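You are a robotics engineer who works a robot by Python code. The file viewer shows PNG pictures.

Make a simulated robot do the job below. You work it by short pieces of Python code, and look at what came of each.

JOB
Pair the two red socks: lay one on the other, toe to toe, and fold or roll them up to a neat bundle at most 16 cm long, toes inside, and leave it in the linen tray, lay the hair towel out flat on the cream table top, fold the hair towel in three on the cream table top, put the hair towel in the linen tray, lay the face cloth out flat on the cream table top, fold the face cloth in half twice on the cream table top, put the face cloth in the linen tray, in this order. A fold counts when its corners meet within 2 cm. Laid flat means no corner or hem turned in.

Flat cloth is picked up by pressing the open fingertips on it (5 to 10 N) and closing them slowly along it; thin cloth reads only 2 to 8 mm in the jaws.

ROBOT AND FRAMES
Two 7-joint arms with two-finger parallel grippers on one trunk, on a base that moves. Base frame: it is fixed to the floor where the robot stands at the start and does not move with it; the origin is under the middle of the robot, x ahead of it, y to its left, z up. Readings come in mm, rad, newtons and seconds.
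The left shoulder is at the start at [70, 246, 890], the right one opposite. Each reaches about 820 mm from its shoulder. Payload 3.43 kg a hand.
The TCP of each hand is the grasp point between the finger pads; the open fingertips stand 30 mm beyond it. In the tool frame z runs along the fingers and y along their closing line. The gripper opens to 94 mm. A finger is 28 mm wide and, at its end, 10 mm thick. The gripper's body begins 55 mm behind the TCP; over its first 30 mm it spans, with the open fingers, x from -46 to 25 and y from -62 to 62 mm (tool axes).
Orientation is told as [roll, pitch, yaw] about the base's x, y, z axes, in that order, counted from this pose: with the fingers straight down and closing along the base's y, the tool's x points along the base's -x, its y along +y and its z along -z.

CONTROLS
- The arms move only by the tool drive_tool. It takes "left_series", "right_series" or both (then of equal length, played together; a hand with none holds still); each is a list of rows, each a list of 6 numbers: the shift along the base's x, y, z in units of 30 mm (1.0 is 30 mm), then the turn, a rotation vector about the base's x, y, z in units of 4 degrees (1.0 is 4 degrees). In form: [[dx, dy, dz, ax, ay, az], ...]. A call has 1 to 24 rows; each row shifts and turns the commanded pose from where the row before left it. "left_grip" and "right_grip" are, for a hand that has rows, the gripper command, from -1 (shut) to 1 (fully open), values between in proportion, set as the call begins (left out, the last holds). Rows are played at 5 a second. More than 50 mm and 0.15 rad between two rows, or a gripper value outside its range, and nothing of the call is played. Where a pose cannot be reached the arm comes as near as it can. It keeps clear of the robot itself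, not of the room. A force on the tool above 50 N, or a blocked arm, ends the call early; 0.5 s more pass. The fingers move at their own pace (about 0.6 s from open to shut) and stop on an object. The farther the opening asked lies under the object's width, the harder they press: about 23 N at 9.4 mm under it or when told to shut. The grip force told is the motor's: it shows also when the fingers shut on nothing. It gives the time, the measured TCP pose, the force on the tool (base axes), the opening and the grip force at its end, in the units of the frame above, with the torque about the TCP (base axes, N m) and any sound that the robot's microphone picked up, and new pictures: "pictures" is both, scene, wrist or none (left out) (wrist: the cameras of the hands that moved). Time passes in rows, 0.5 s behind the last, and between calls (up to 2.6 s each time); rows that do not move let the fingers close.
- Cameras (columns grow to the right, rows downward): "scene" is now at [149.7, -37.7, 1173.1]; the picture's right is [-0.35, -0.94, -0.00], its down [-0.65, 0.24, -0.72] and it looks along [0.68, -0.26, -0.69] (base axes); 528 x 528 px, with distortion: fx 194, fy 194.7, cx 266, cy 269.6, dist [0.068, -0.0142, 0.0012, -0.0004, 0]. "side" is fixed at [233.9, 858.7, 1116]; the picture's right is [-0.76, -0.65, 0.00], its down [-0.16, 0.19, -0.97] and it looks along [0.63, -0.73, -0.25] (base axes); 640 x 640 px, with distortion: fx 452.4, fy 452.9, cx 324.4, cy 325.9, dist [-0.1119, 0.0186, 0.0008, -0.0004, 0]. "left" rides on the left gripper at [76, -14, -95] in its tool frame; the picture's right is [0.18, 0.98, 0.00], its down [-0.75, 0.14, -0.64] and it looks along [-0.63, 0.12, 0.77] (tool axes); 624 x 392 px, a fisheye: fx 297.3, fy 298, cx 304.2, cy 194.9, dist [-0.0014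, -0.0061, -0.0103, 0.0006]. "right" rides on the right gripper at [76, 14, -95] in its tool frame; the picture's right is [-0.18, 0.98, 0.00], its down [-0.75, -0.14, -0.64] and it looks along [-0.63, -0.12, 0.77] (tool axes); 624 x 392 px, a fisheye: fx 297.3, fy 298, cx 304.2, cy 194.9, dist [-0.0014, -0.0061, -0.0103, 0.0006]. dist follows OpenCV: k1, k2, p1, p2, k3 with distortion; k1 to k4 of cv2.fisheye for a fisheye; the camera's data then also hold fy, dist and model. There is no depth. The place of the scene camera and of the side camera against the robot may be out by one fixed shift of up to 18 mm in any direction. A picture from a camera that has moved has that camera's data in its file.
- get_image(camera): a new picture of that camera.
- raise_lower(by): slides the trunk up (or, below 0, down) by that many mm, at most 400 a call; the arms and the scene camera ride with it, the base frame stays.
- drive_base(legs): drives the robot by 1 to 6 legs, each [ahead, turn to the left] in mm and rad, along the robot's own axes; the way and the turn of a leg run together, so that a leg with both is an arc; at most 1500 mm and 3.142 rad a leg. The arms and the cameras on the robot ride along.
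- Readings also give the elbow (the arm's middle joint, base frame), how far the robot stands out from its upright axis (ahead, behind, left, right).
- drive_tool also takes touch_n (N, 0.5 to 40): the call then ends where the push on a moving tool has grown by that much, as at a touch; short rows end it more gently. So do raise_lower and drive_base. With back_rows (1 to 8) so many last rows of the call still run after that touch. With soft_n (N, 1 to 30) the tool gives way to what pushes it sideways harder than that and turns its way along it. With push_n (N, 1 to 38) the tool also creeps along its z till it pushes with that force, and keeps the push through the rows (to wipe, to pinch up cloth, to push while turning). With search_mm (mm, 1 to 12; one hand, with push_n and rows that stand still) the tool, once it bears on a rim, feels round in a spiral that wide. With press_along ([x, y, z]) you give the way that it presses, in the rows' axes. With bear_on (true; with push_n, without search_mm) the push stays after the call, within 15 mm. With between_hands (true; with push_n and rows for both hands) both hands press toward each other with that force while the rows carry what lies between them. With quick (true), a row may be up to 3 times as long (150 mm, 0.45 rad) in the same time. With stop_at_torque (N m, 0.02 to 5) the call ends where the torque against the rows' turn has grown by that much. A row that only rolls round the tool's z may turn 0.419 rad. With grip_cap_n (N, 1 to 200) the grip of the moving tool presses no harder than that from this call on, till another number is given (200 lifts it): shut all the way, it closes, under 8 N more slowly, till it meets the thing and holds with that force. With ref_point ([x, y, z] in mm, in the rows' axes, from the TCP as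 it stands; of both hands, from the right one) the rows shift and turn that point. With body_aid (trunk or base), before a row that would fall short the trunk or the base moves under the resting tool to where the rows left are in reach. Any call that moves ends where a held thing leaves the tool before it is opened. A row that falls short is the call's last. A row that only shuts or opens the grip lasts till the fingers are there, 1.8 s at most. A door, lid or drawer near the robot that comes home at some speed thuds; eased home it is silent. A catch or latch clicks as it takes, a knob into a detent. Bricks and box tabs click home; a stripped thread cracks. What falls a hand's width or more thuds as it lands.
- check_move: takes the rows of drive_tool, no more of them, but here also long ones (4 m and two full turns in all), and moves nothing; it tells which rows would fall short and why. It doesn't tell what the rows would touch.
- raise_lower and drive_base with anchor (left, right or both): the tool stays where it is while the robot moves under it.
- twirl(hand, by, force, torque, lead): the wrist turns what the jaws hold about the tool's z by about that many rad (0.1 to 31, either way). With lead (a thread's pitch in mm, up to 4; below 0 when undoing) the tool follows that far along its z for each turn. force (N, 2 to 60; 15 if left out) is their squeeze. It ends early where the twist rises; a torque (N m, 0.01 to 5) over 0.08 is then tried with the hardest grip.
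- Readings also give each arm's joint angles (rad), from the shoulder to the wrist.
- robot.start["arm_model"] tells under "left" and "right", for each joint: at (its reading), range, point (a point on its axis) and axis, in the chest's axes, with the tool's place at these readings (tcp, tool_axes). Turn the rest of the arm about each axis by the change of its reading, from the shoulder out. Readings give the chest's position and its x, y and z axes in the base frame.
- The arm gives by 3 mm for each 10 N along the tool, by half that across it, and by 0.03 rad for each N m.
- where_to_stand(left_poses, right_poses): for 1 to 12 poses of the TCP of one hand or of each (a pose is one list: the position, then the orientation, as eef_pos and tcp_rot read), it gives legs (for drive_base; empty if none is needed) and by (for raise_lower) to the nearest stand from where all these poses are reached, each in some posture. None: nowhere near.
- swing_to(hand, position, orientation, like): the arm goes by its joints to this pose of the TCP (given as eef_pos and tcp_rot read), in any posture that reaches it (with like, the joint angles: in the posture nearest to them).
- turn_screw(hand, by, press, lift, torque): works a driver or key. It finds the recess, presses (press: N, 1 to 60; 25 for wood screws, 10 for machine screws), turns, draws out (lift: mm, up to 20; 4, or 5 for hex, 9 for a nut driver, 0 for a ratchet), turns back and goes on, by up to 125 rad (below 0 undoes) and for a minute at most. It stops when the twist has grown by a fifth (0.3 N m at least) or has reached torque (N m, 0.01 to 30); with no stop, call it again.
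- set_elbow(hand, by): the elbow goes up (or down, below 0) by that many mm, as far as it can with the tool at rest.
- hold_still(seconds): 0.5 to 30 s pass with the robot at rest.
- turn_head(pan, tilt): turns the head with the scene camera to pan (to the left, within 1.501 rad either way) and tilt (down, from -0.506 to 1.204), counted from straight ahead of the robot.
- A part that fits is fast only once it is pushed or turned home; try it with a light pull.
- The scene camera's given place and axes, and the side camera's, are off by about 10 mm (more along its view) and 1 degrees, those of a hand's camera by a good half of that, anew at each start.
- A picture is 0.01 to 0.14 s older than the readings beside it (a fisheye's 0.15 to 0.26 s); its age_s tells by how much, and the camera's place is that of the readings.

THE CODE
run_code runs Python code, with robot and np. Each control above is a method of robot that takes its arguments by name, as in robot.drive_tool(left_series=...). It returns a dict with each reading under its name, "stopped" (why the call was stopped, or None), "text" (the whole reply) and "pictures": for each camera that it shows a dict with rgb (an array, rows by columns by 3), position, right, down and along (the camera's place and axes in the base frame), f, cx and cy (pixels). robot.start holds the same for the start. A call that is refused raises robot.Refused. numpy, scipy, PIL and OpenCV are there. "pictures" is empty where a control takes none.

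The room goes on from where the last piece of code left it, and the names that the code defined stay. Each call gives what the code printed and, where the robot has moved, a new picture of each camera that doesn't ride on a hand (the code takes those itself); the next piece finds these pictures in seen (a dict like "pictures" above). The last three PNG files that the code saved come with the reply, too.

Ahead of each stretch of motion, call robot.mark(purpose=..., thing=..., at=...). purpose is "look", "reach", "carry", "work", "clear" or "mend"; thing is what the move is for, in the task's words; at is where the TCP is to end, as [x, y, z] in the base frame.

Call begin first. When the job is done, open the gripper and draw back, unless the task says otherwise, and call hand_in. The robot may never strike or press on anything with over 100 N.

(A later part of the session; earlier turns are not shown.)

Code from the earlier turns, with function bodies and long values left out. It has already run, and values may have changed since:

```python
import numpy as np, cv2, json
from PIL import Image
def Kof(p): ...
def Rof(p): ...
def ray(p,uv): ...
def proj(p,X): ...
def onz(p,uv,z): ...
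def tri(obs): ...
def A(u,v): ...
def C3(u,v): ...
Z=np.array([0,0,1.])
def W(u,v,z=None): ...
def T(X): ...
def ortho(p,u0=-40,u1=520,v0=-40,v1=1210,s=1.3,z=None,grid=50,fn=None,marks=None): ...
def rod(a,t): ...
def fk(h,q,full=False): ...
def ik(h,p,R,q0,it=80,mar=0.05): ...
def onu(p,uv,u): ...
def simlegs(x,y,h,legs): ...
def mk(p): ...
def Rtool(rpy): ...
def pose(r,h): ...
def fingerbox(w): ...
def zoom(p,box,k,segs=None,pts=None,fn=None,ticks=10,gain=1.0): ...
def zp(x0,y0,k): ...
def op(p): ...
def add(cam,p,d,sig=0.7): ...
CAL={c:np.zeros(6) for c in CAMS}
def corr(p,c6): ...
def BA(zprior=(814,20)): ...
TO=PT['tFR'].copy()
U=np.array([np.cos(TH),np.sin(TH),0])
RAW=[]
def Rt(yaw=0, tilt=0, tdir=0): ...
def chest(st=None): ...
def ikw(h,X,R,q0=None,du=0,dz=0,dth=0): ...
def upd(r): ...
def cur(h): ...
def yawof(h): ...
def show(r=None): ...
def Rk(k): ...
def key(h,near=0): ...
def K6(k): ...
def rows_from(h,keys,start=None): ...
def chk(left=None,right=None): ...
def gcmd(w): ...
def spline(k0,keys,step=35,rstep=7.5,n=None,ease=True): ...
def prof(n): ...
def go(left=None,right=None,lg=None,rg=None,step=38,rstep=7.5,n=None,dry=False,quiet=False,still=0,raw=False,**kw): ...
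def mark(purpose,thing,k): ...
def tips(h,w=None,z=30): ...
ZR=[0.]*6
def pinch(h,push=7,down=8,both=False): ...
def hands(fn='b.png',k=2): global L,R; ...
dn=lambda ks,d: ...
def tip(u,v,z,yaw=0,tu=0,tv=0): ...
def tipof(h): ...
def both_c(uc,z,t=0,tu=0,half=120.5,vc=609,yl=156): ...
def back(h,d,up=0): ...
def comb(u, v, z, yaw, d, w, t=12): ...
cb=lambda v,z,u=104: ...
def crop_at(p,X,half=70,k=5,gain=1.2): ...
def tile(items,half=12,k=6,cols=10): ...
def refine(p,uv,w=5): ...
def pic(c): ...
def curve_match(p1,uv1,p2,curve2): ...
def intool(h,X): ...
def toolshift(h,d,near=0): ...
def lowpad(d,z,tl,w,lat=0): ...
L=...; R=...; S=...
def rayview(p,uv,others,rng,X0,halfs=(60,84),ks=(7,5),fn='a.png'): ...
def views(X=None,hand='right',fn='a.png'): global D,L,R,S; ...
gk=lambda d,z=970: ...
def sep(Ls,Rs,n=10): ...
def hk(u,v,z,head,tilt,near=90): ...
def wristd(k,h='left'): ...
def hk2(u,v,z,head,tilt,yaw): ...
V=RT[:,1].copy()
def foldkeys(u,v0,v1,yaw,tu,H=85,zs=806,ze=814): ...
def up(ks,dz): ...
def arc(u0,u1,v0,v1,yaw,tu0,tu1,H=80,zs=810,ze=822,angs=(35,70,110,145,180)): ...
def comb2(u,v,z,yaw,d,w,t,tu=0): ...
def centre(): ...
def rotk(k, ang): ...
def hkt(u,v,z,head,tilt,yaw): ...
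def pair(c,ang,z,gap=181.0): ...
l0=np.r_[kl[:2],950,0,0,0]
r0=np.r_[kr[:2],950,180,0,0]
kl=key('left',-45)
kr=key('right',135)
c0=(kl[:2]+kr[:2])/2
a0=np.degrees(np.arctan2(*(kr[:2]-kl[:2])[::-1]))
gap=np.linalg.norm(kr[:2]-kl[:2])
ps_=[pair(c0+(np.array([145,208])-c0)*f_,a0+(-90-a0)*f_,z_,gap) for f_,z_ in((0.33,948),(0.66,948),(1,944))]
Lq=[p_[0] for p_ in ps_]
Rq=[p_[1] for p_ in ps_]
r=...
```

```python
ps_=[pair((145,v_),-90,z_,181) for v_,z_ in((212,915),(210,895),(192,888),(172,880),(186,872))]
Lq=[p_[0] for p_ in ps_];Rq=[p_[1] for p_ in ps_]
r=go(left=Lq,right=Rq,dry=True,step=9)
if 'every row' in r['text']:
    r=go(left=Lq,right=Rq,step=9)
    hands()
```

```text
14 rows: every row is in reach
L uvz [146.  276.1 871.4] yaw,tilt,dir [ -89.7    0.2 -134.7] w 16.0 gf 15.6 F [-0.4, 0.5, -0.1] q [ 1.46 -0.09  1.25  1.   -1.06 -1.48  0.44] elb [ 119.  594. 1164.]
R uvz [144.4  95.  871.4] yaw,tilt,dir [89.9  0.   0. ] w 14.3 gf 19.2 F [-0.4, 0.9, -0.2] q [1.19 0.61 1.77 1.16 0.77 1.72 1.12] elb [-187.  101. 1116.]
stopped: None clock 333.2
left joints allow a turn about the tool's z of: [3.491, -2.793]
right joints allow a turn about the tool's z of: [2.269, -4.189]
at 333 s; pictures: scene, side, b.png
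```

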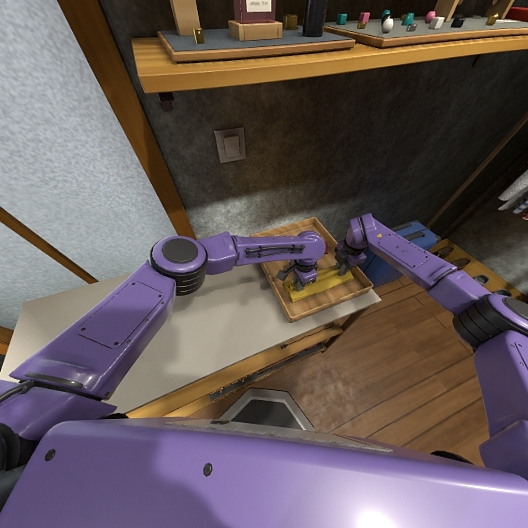

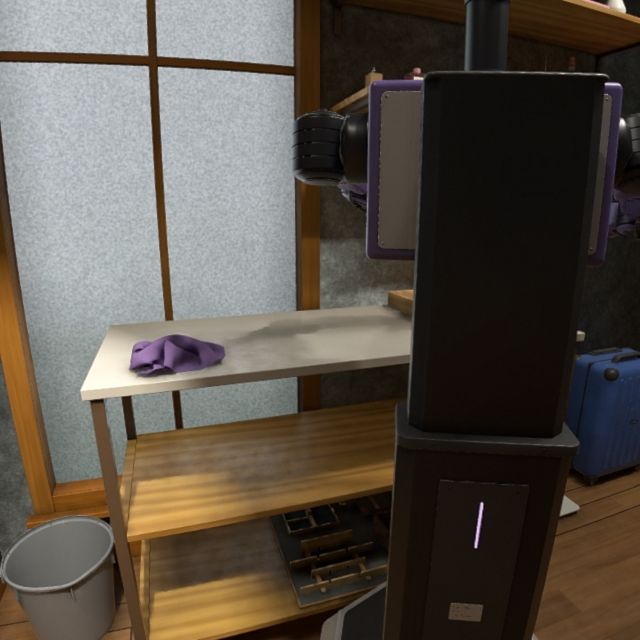

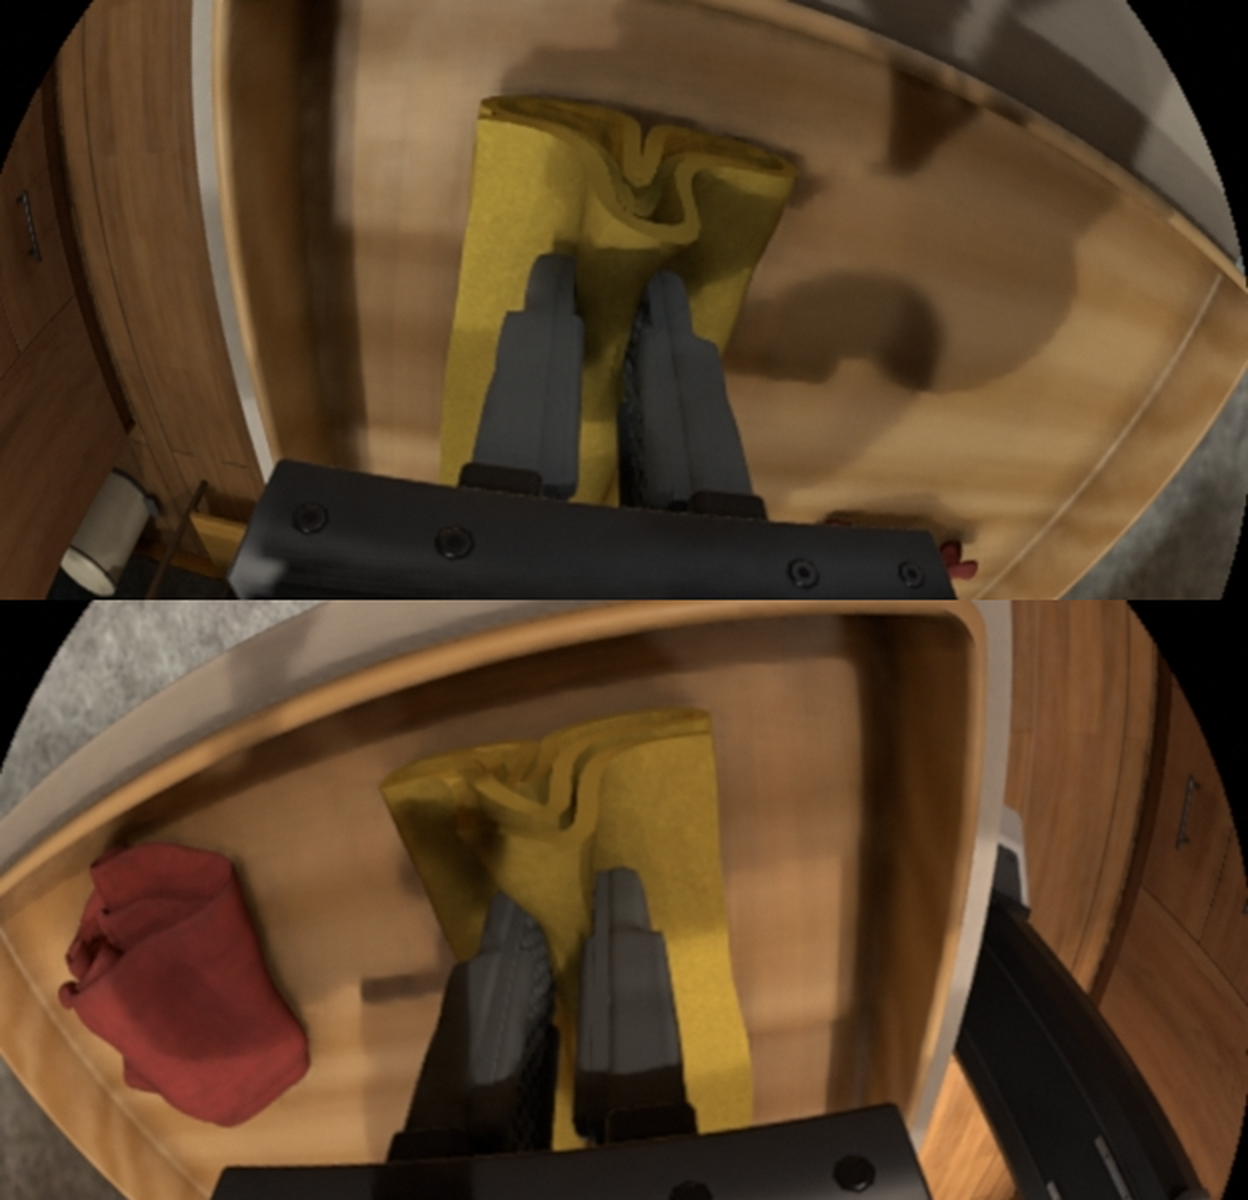

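```python
l2,r2=pair((145,195),-90,858,181)
r=go(left=[l2],right=[r2],n=2,quiet=True)
r=upd(robot.drive_tool(left_series=[[0,0,-0.1,0,0,0]]*5,right_series=[[0,0,-0.1,0,0,0]]*5,touch_n=3));show(r)
r=upd(robot.drive_tool(left_series=[ZR]*4,right_series=[ZR]*4,push_n=6,bear_on=True));show(r)
hands()
```

```text
L uvz [143.7 285.8 852.2] yaw,tilt,dir [-90.4   0.2  75.6] w 15.9 gf 16.3 F [-1.0, -0.5, 3.0] q [ 1.42 -0.09  1.21  1.   -1.1  -1.43  0.41] elb [ 117.  598. 1160.]
R uvz [146.  105.6 852.2] yaw,tilt,dir [89.9  0.1 26.5] w 14.1 gf 18.7 F [0.3, 1.5, 2.7] q [1.14 0.57 1.77 1.13 0.77 1.66 1.14] elb [-182.  108. 1112.]
stopped: stopped in row 5 (right hand): the force on the tool changed by as much as was asked; the commanded pose now lies on the row's line, as far along as the tool got clock 335.7
left joints allow a turn about the tool's z of: [3.491, -2.967]
right joints allow a turn about the tool's z of: [2.269, -4.189]
stopped in row 5 (right hand): the force on the tool changed by as much as was asked; the commanded pose now lies on the row's line, as far along as the tool got
L uvz [143.1 285.6 851.8] yaw,tilt,dir [-90.4   0.2  44.6] w 15.9 gf 15.6 F [-0.9, -0.7, 3.9] q [ 1.42 -0.09  1.2   1.   -1.1  -1.42  0.41] elb [ 117.  598. 1160.]
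R uvz [144.8 106.1 851.9] yaw,tilt,dir [89.9  0.2 14. ] w 14.1 gf 18.8 F [0.9, 1.3, 4.6] q [1.14 0.57 1.77 1.13 0.77 1.65 1.15] elb [-182.  109. 1110.]
stopped: None clock 336.7
left joints allow a turn about the tool's z of: [3.491, -2.967]
right joints allow a turn about the tool's z of: [2.269, -4.189]
at 337 s; pictures: scene, side, b.png
```

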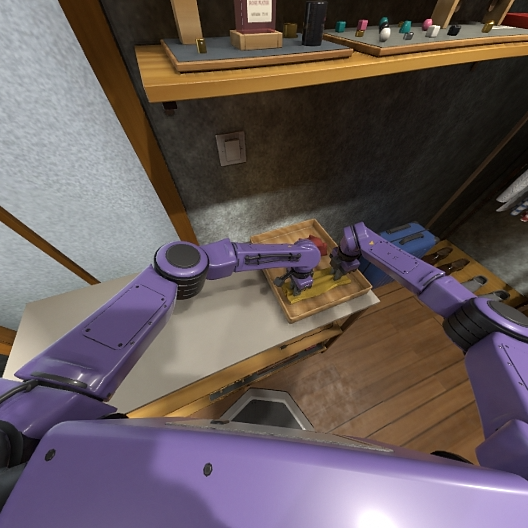

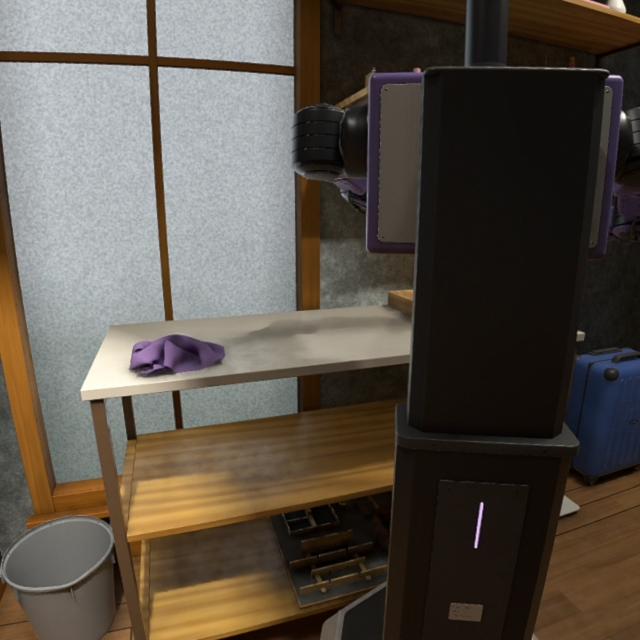

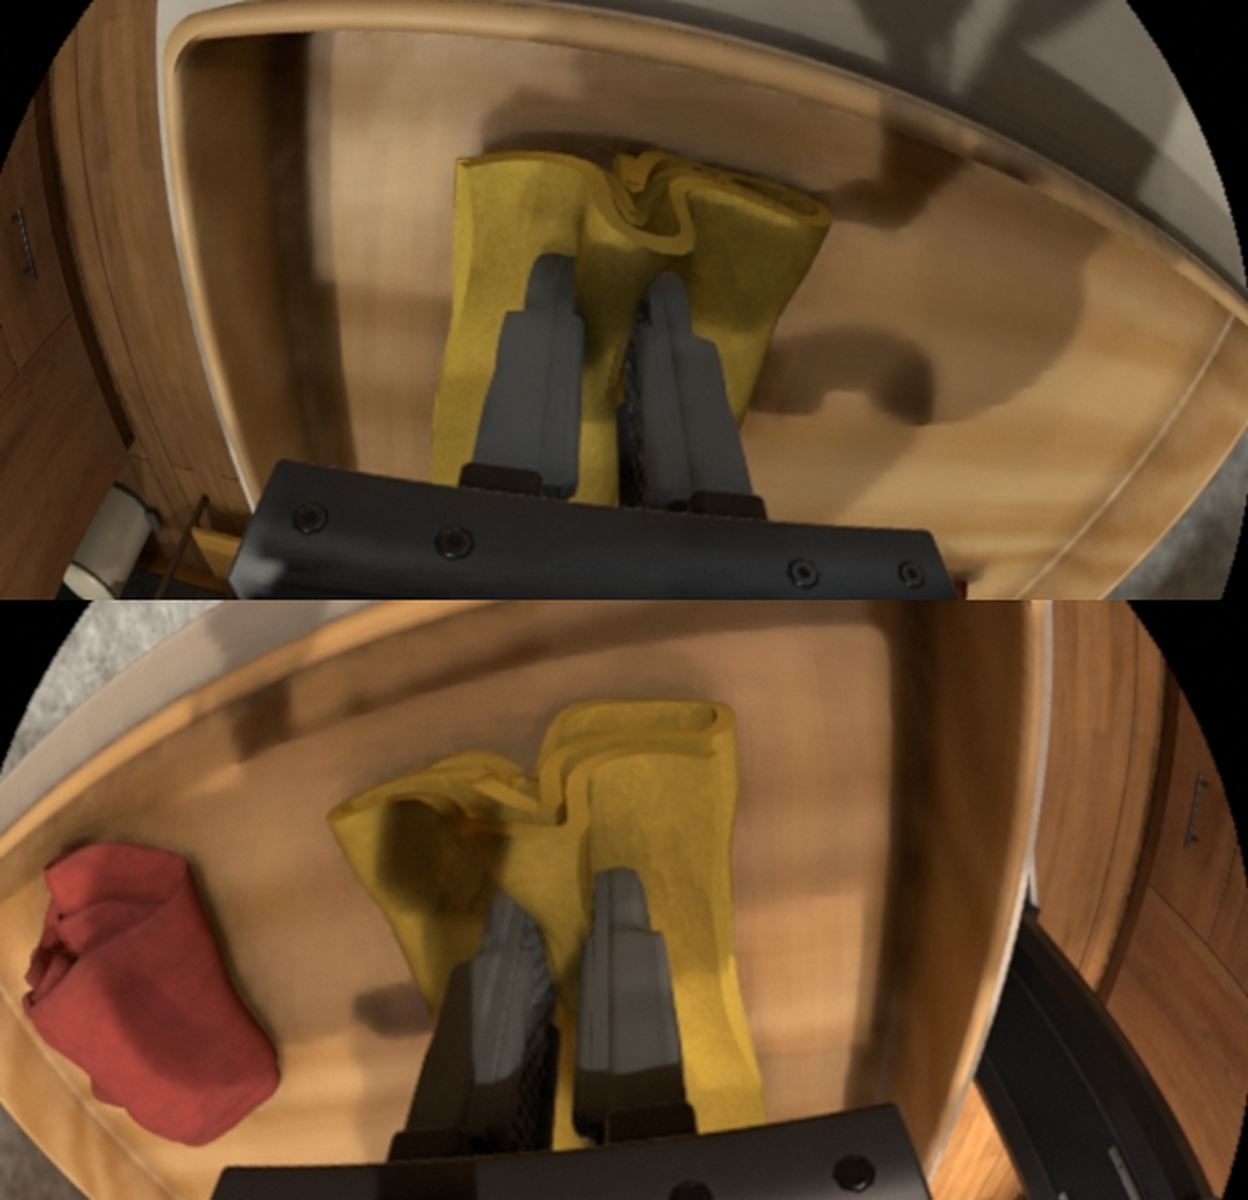

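```python
mark('clear','hair towel',key('right',90))
r=upd(robot.drive_tool(left_series=[ZR]*2,right_series=[ZR]*2,push_n=6,bear_on=True,left_grip=gcmd(42),right_grip=gcmd(42),grip_cap_n=22))
r=upd(robot.drive_tool(left_series=[ZR]*3,right_series=[ZR]*3,push_n=6,bear_on=True,left_grip=gcmd(66),right_grip=gcmd(66)));show(r)
hands()
Image.fromarray(np.hstack([ortho(L,30,260,195,370,3.2,z=824),ortho(R,30,260,20,195,3.2,z=824)])).save('c.png')
```

```text
L uvz [143.7 285.5 848.1] yaw,tilt,dir [-90.3   0.4  18.1] w 65.2 gf 0.1 F [0.4, 0.4, 5.7] q [ 1.42 -0.09  1.2   0.99 -1.1  -1.41  0.4 ] elb [ 115.  597. 1160.]
R uvz [145.4 105.5 847.2] yaw,tilt,dir [ 89.8   0.3 116.3] w 65.7 gf 0.1 F [0.8, -0.7, 4.3] q [1.14 0.56 1.77 1.11 0.77 1.65 1.14] elb [-186.  112. 1110.]
stopped: None clock 339.0
left joints allow a turn about the tool's z of: [3.491, -2.967]
right joints allow a turn about the tool's z of: [2.269, -4.189]
at 339 s; pictures: scene, side, b.png, c.png
```

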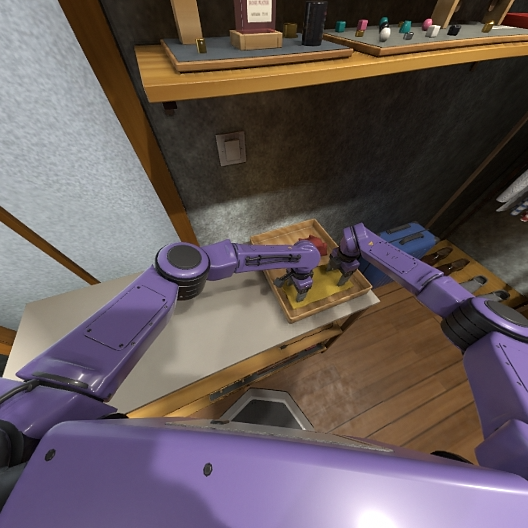

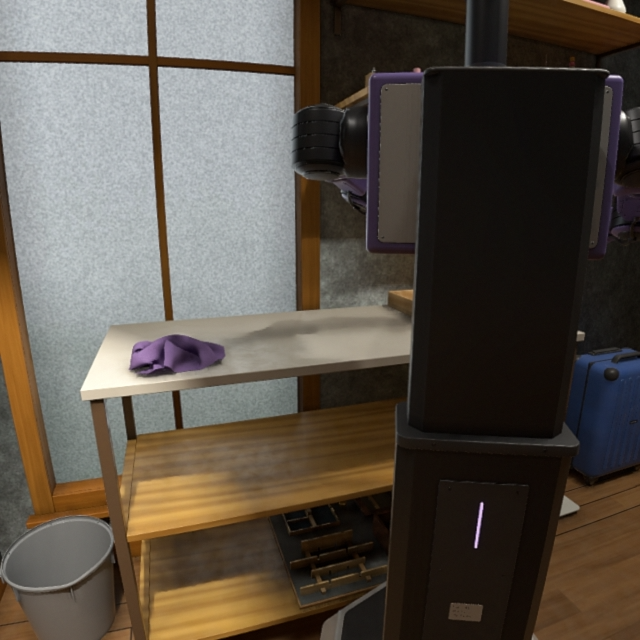

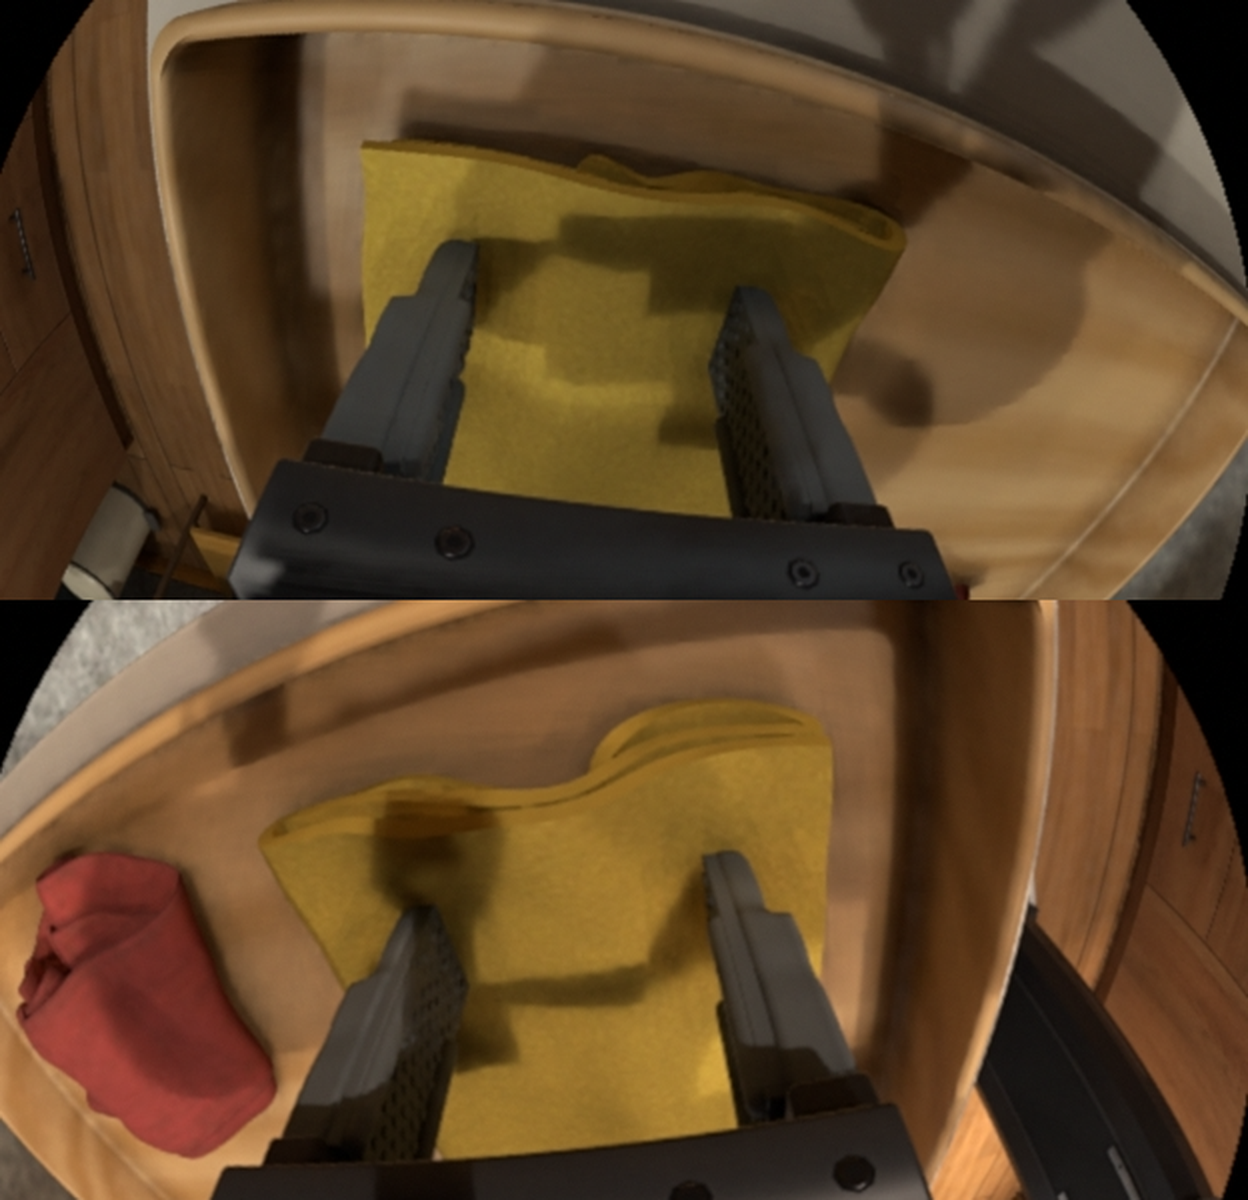

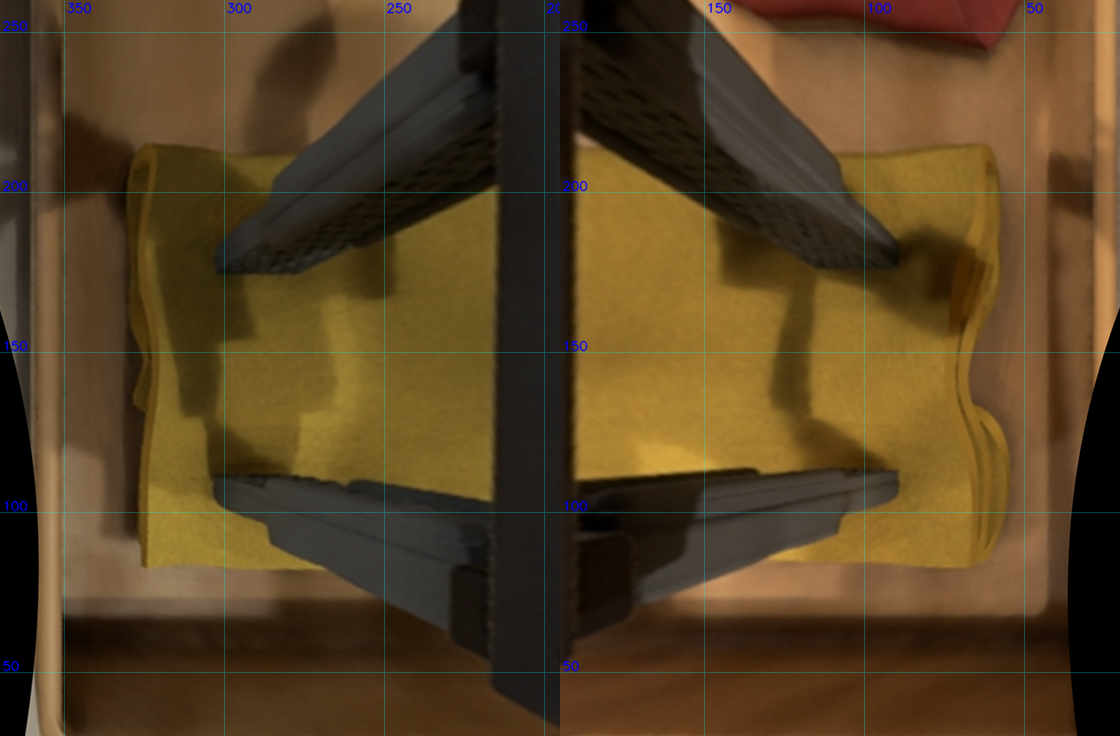

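```python
r=upd(robot.drive_tool(left_series=[ZR]*3,right_series=[ZR]*3,push_n=6,left_grip=gcmd(80),right_grip=gcmd(80)));show(r)
hands()
Image.fromarray(np.hstack([ortho(L,30,260,195,370,3.2,z=824),ortho(R,30,260,20,195,3.2,z=824)])).save('c.png')
```

```text
L uvz [142.8 285.5 847.2] yaw,tilt,dir [-90.3   0.3  -0.3] w 79.3 gf 0.1 F [0.2, -0.6, 5.9] q [ 1.42 -0.09  1.2   0.99 -1.11 -1.41  0.4 ] elb [ 115.  597. 1160.]
R uvz [144.9 105.1 846.4] yaw,tilt,dir [89.9  0.1 89.9] w 78.7 gf 0.1 F [-0.2, -0.4, 6.2] q [1.14 0.56 1.77 1.11 0.77 1.65 1.14] elb [-186.  112. 1110.]
stopped: None clock 340.5
left joints allow a turn about the tool's z of: [3.491, -2.967]
right joints allow a turn about the tool's z of: [2.269, -4.189]
at 341 s; pictures: scene, side, b.png, c.png
```

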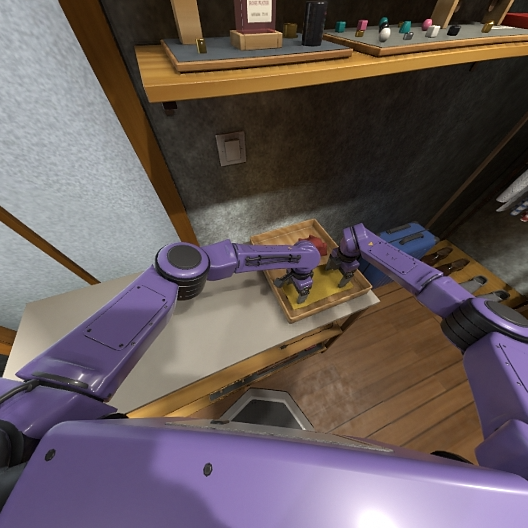

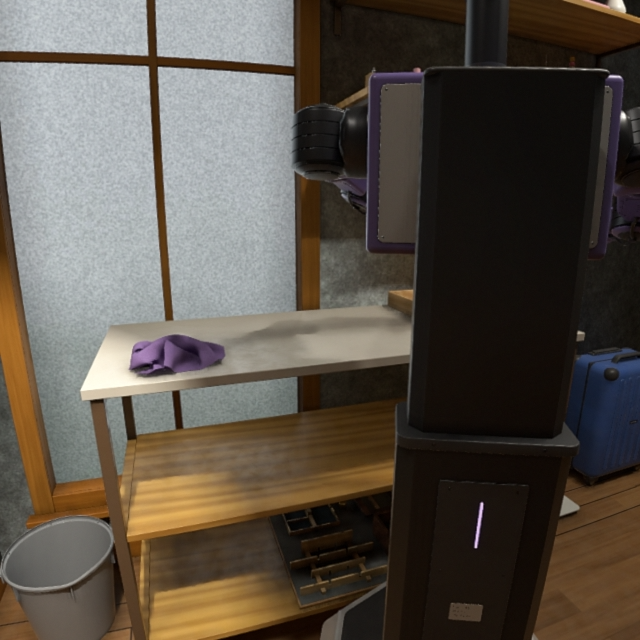

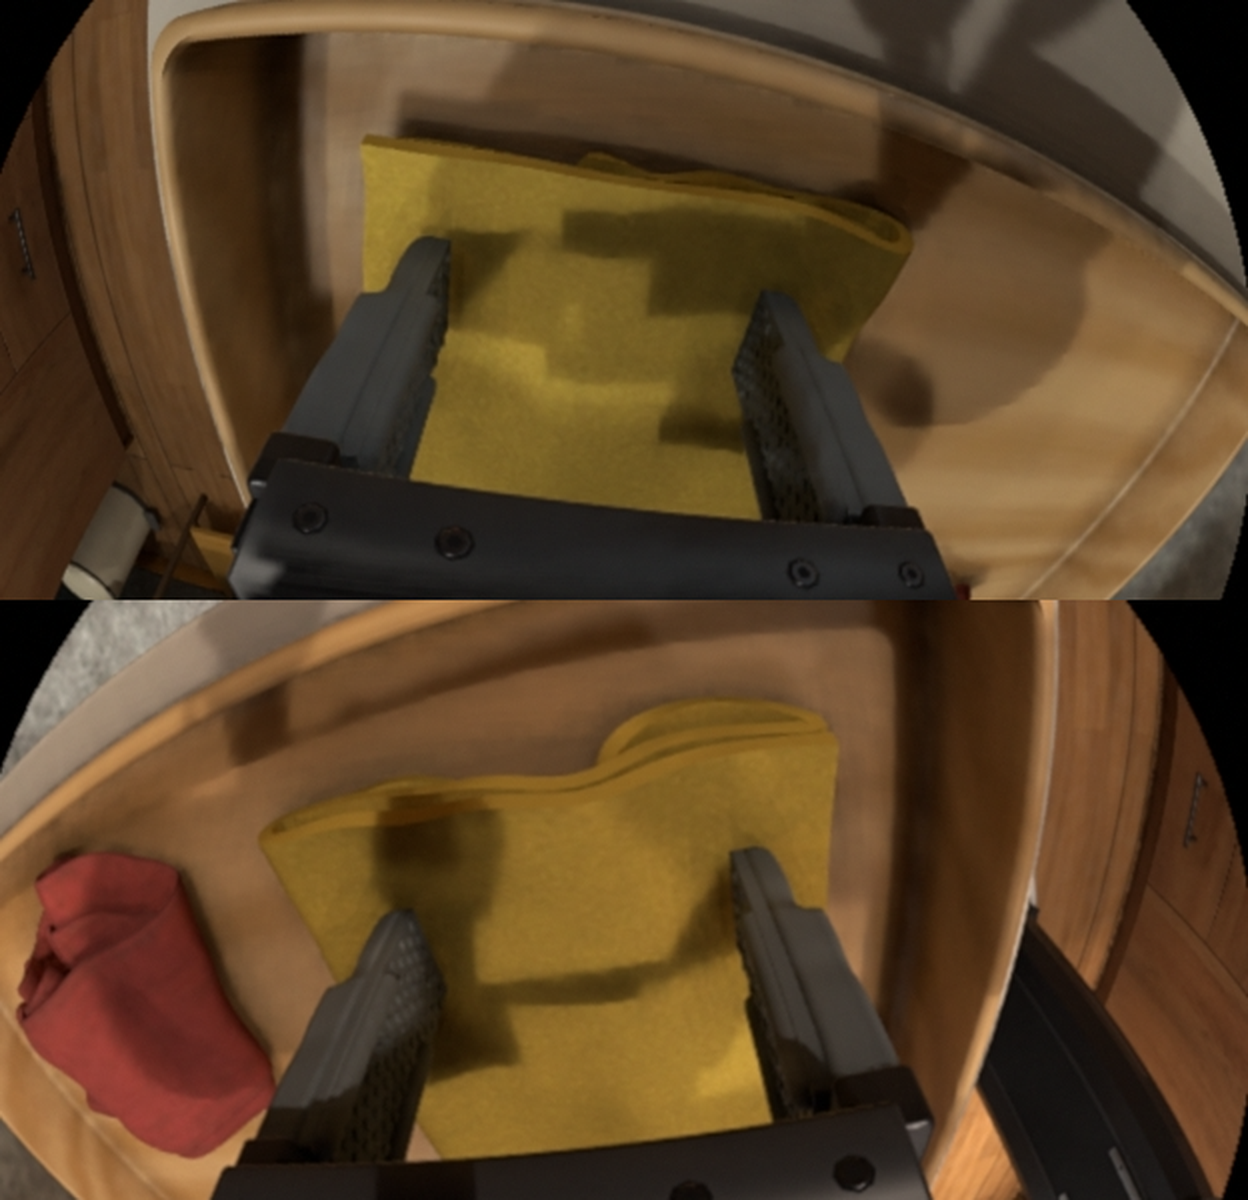

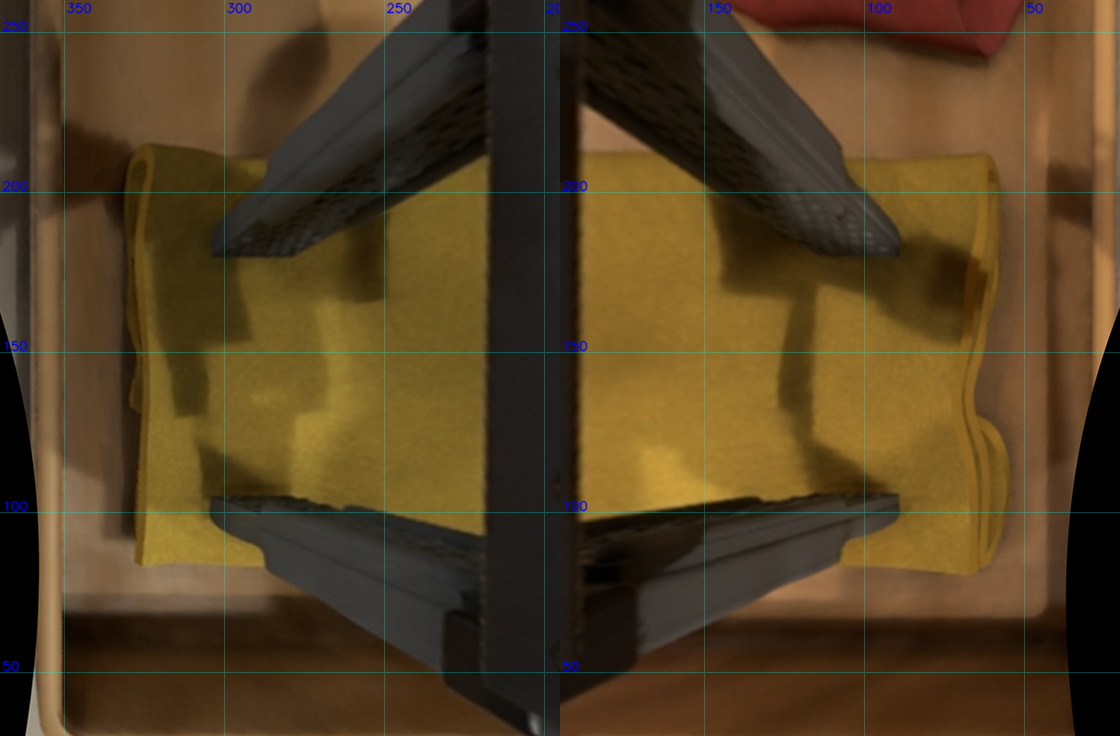

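```python
Lq=[(143,290,872,-90,0,0),(143,325,898,-90,0,0),(143,362,900,-90,0,0)];Rq=[(145,101,872,90,0,0),(145,66,898,90,0,0),(145,28,900,90,0,0)]
r=go(left=Lq,right=Rq,dry=True,step=24)
if 'every row' in r['text']:
    mark('clear','hair towel',Lq[-1])
    r=go(left=Lq,right=Rq,step=24,grip_cap_n=200)
    hands()
def section(p,v,u0=60,u1=240,z0=795,z1=850,s=8,gain=1.6):
    us=u0+np.arange(int((u1-u0)*s))/s;zs=z1-np.arange(int((z1-z0)*s))/s
    uu,zz=np.meshgrid(us,zs);X=TO+uu.reshape(-1,1)*U+v*V+zz.reshape(-1,1)*Z
    uv=proj(p,X).astype(np.float32).reshape(len(zs),len(us),2);im=cv2.remap(p['rgb'],uv[...,0],uv[...,1],cv2.INTER_CUBIC)
    im=(255*(im/255.)**(1/gain)).astype(np.uint8)
    for u_ in range(u0,u1,10): cv2.putText(im,str(u_),(int((u_-u0)*s),12),0,.4,(0,255,255),1);cv2.line(im,(int((u_-u0)*s),0),(int((u_-u0)*s),6),(0,255,255),1)
    for z_ in range(800,z1,10): cv2.putText(im,str(z_),(2,int((z1-z_)*s)),0,.4,(0,255,255),1)
    return im
Image.fromarray(np.vstack([section(L,327),section(R,61)])).save('c.png')
```

```text
6 rows: every row is in reach
L uvz [144.5 362.  896.2] yaw,tilt,dir [-89.8   0.3 116.8] w 80.1 gf 0.1 F [0.1, 0.0, -0.1] q [ 1.58  0.22  1.19  1.49 -1.12 -1.42  0.57] elb [ 164.  674. 1210.]
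R uvz [145.4  27.1 898.6] yaw,tilt,dir [ 89.9   0.3 116.5] w 79.5 gf 0.1 F [0.7, 0.4, 0.5] q [1.26 0.59 1.76 0.93 0.84 1.72 0.91] elb [-177.  102. 1144.]
stopped: None clock 342.3
left joints allow a turn about the tool's z of: [3.665, -3.142]
right joints allow a turn about the tool's z of: [2.443, -4.014]
at 342 s; pictures: scene, side, b.png, c.png
```

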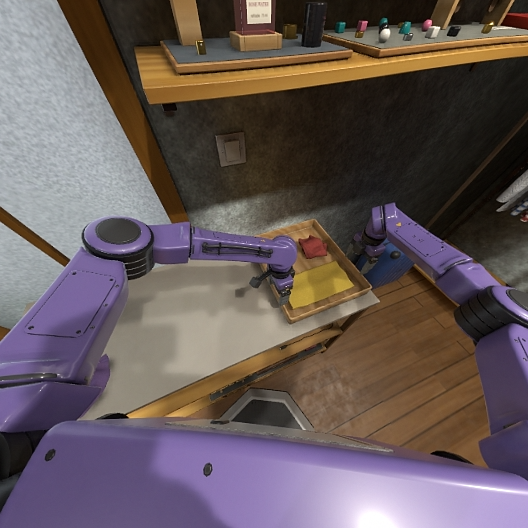

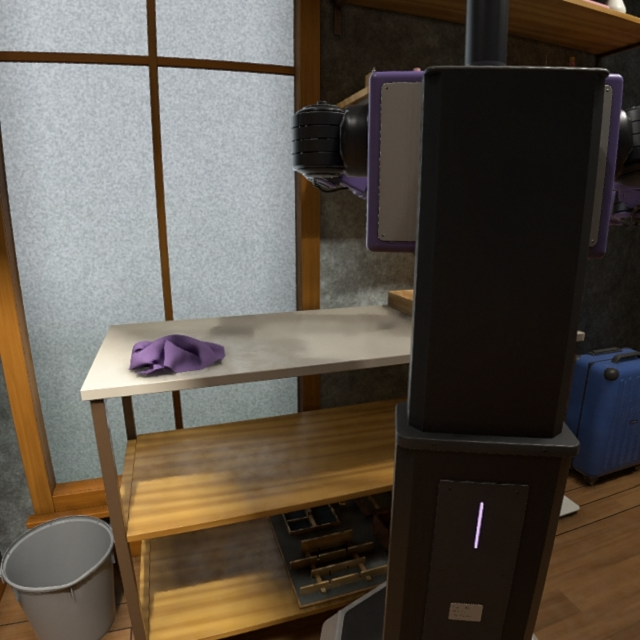

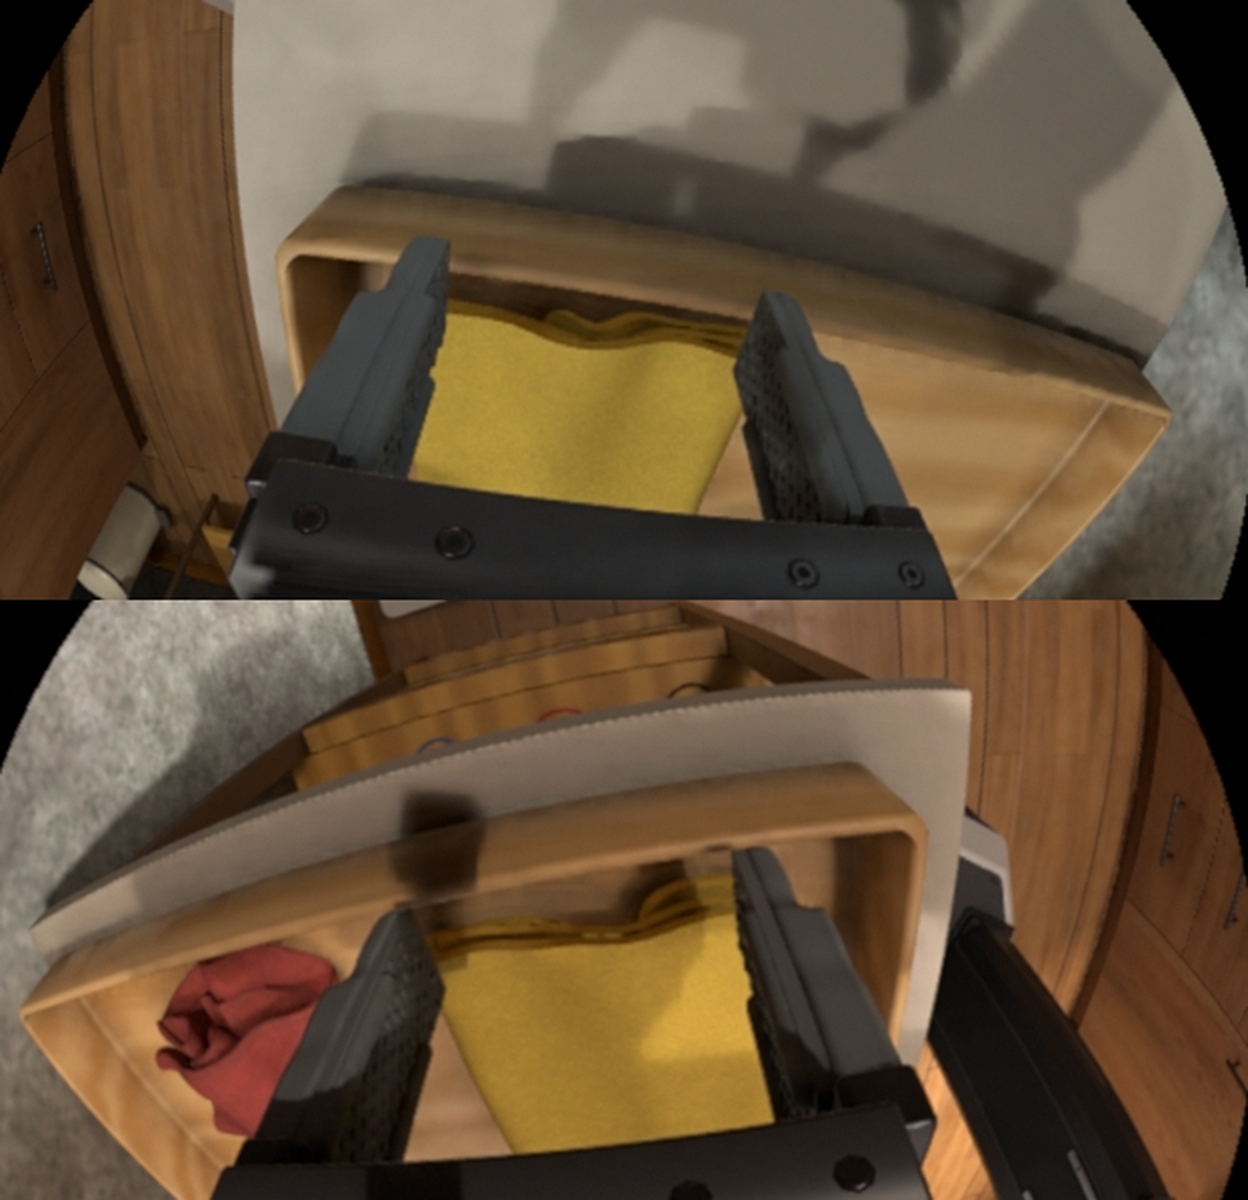

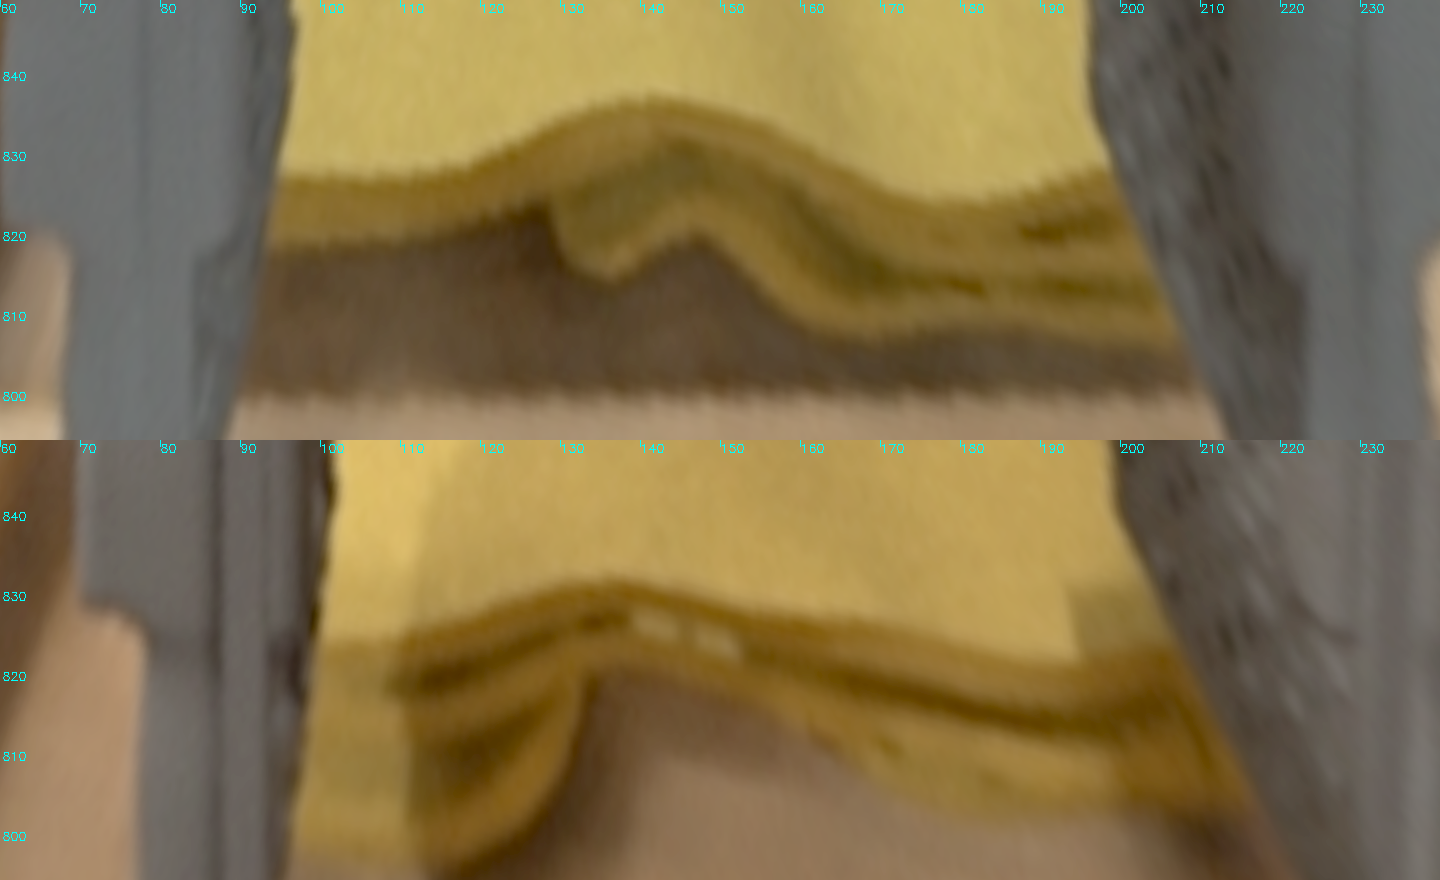

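```python
S=pic('scene')
acc=np.mean([pic('scene')['rgb'].astype(float) for _ in range(4)],0).astype(np.uint8);S2=dict(S);S2['rgb']=acc
Image.fromarray(zoom(S2,(275,250,375,320),14,gain=1.1)).save('a.png')
oL=[corr(p_,CAL['left']) for c_,p_ in RAW if c_=='left'];oR=[corr(p_,CAL['right']) for c_,p_ in RAW if c_=='right']
Image.fromarray(np.vstack([zoom(oL[-5],(160,40,480,140),4,gain=1.5),zoom(oL[-4],(160,40,480,140),4,gain=1.5),zoom(oL[-2],(160,40,480,140),4,gain=1.5)])).save('b.png')
Image.fromarray(np.vstack([zoom(oR[-5],(120,30,440,130),4,gain=1.3),zoom(oR[-4],(120,30,440,130),4,gain=1.3),zoom(oR[-2],(120,30,440,130),4,gain=1.3)])).save('c.png')
```

```text
at 342 s; pictures: a.png, b.png, c.png
```

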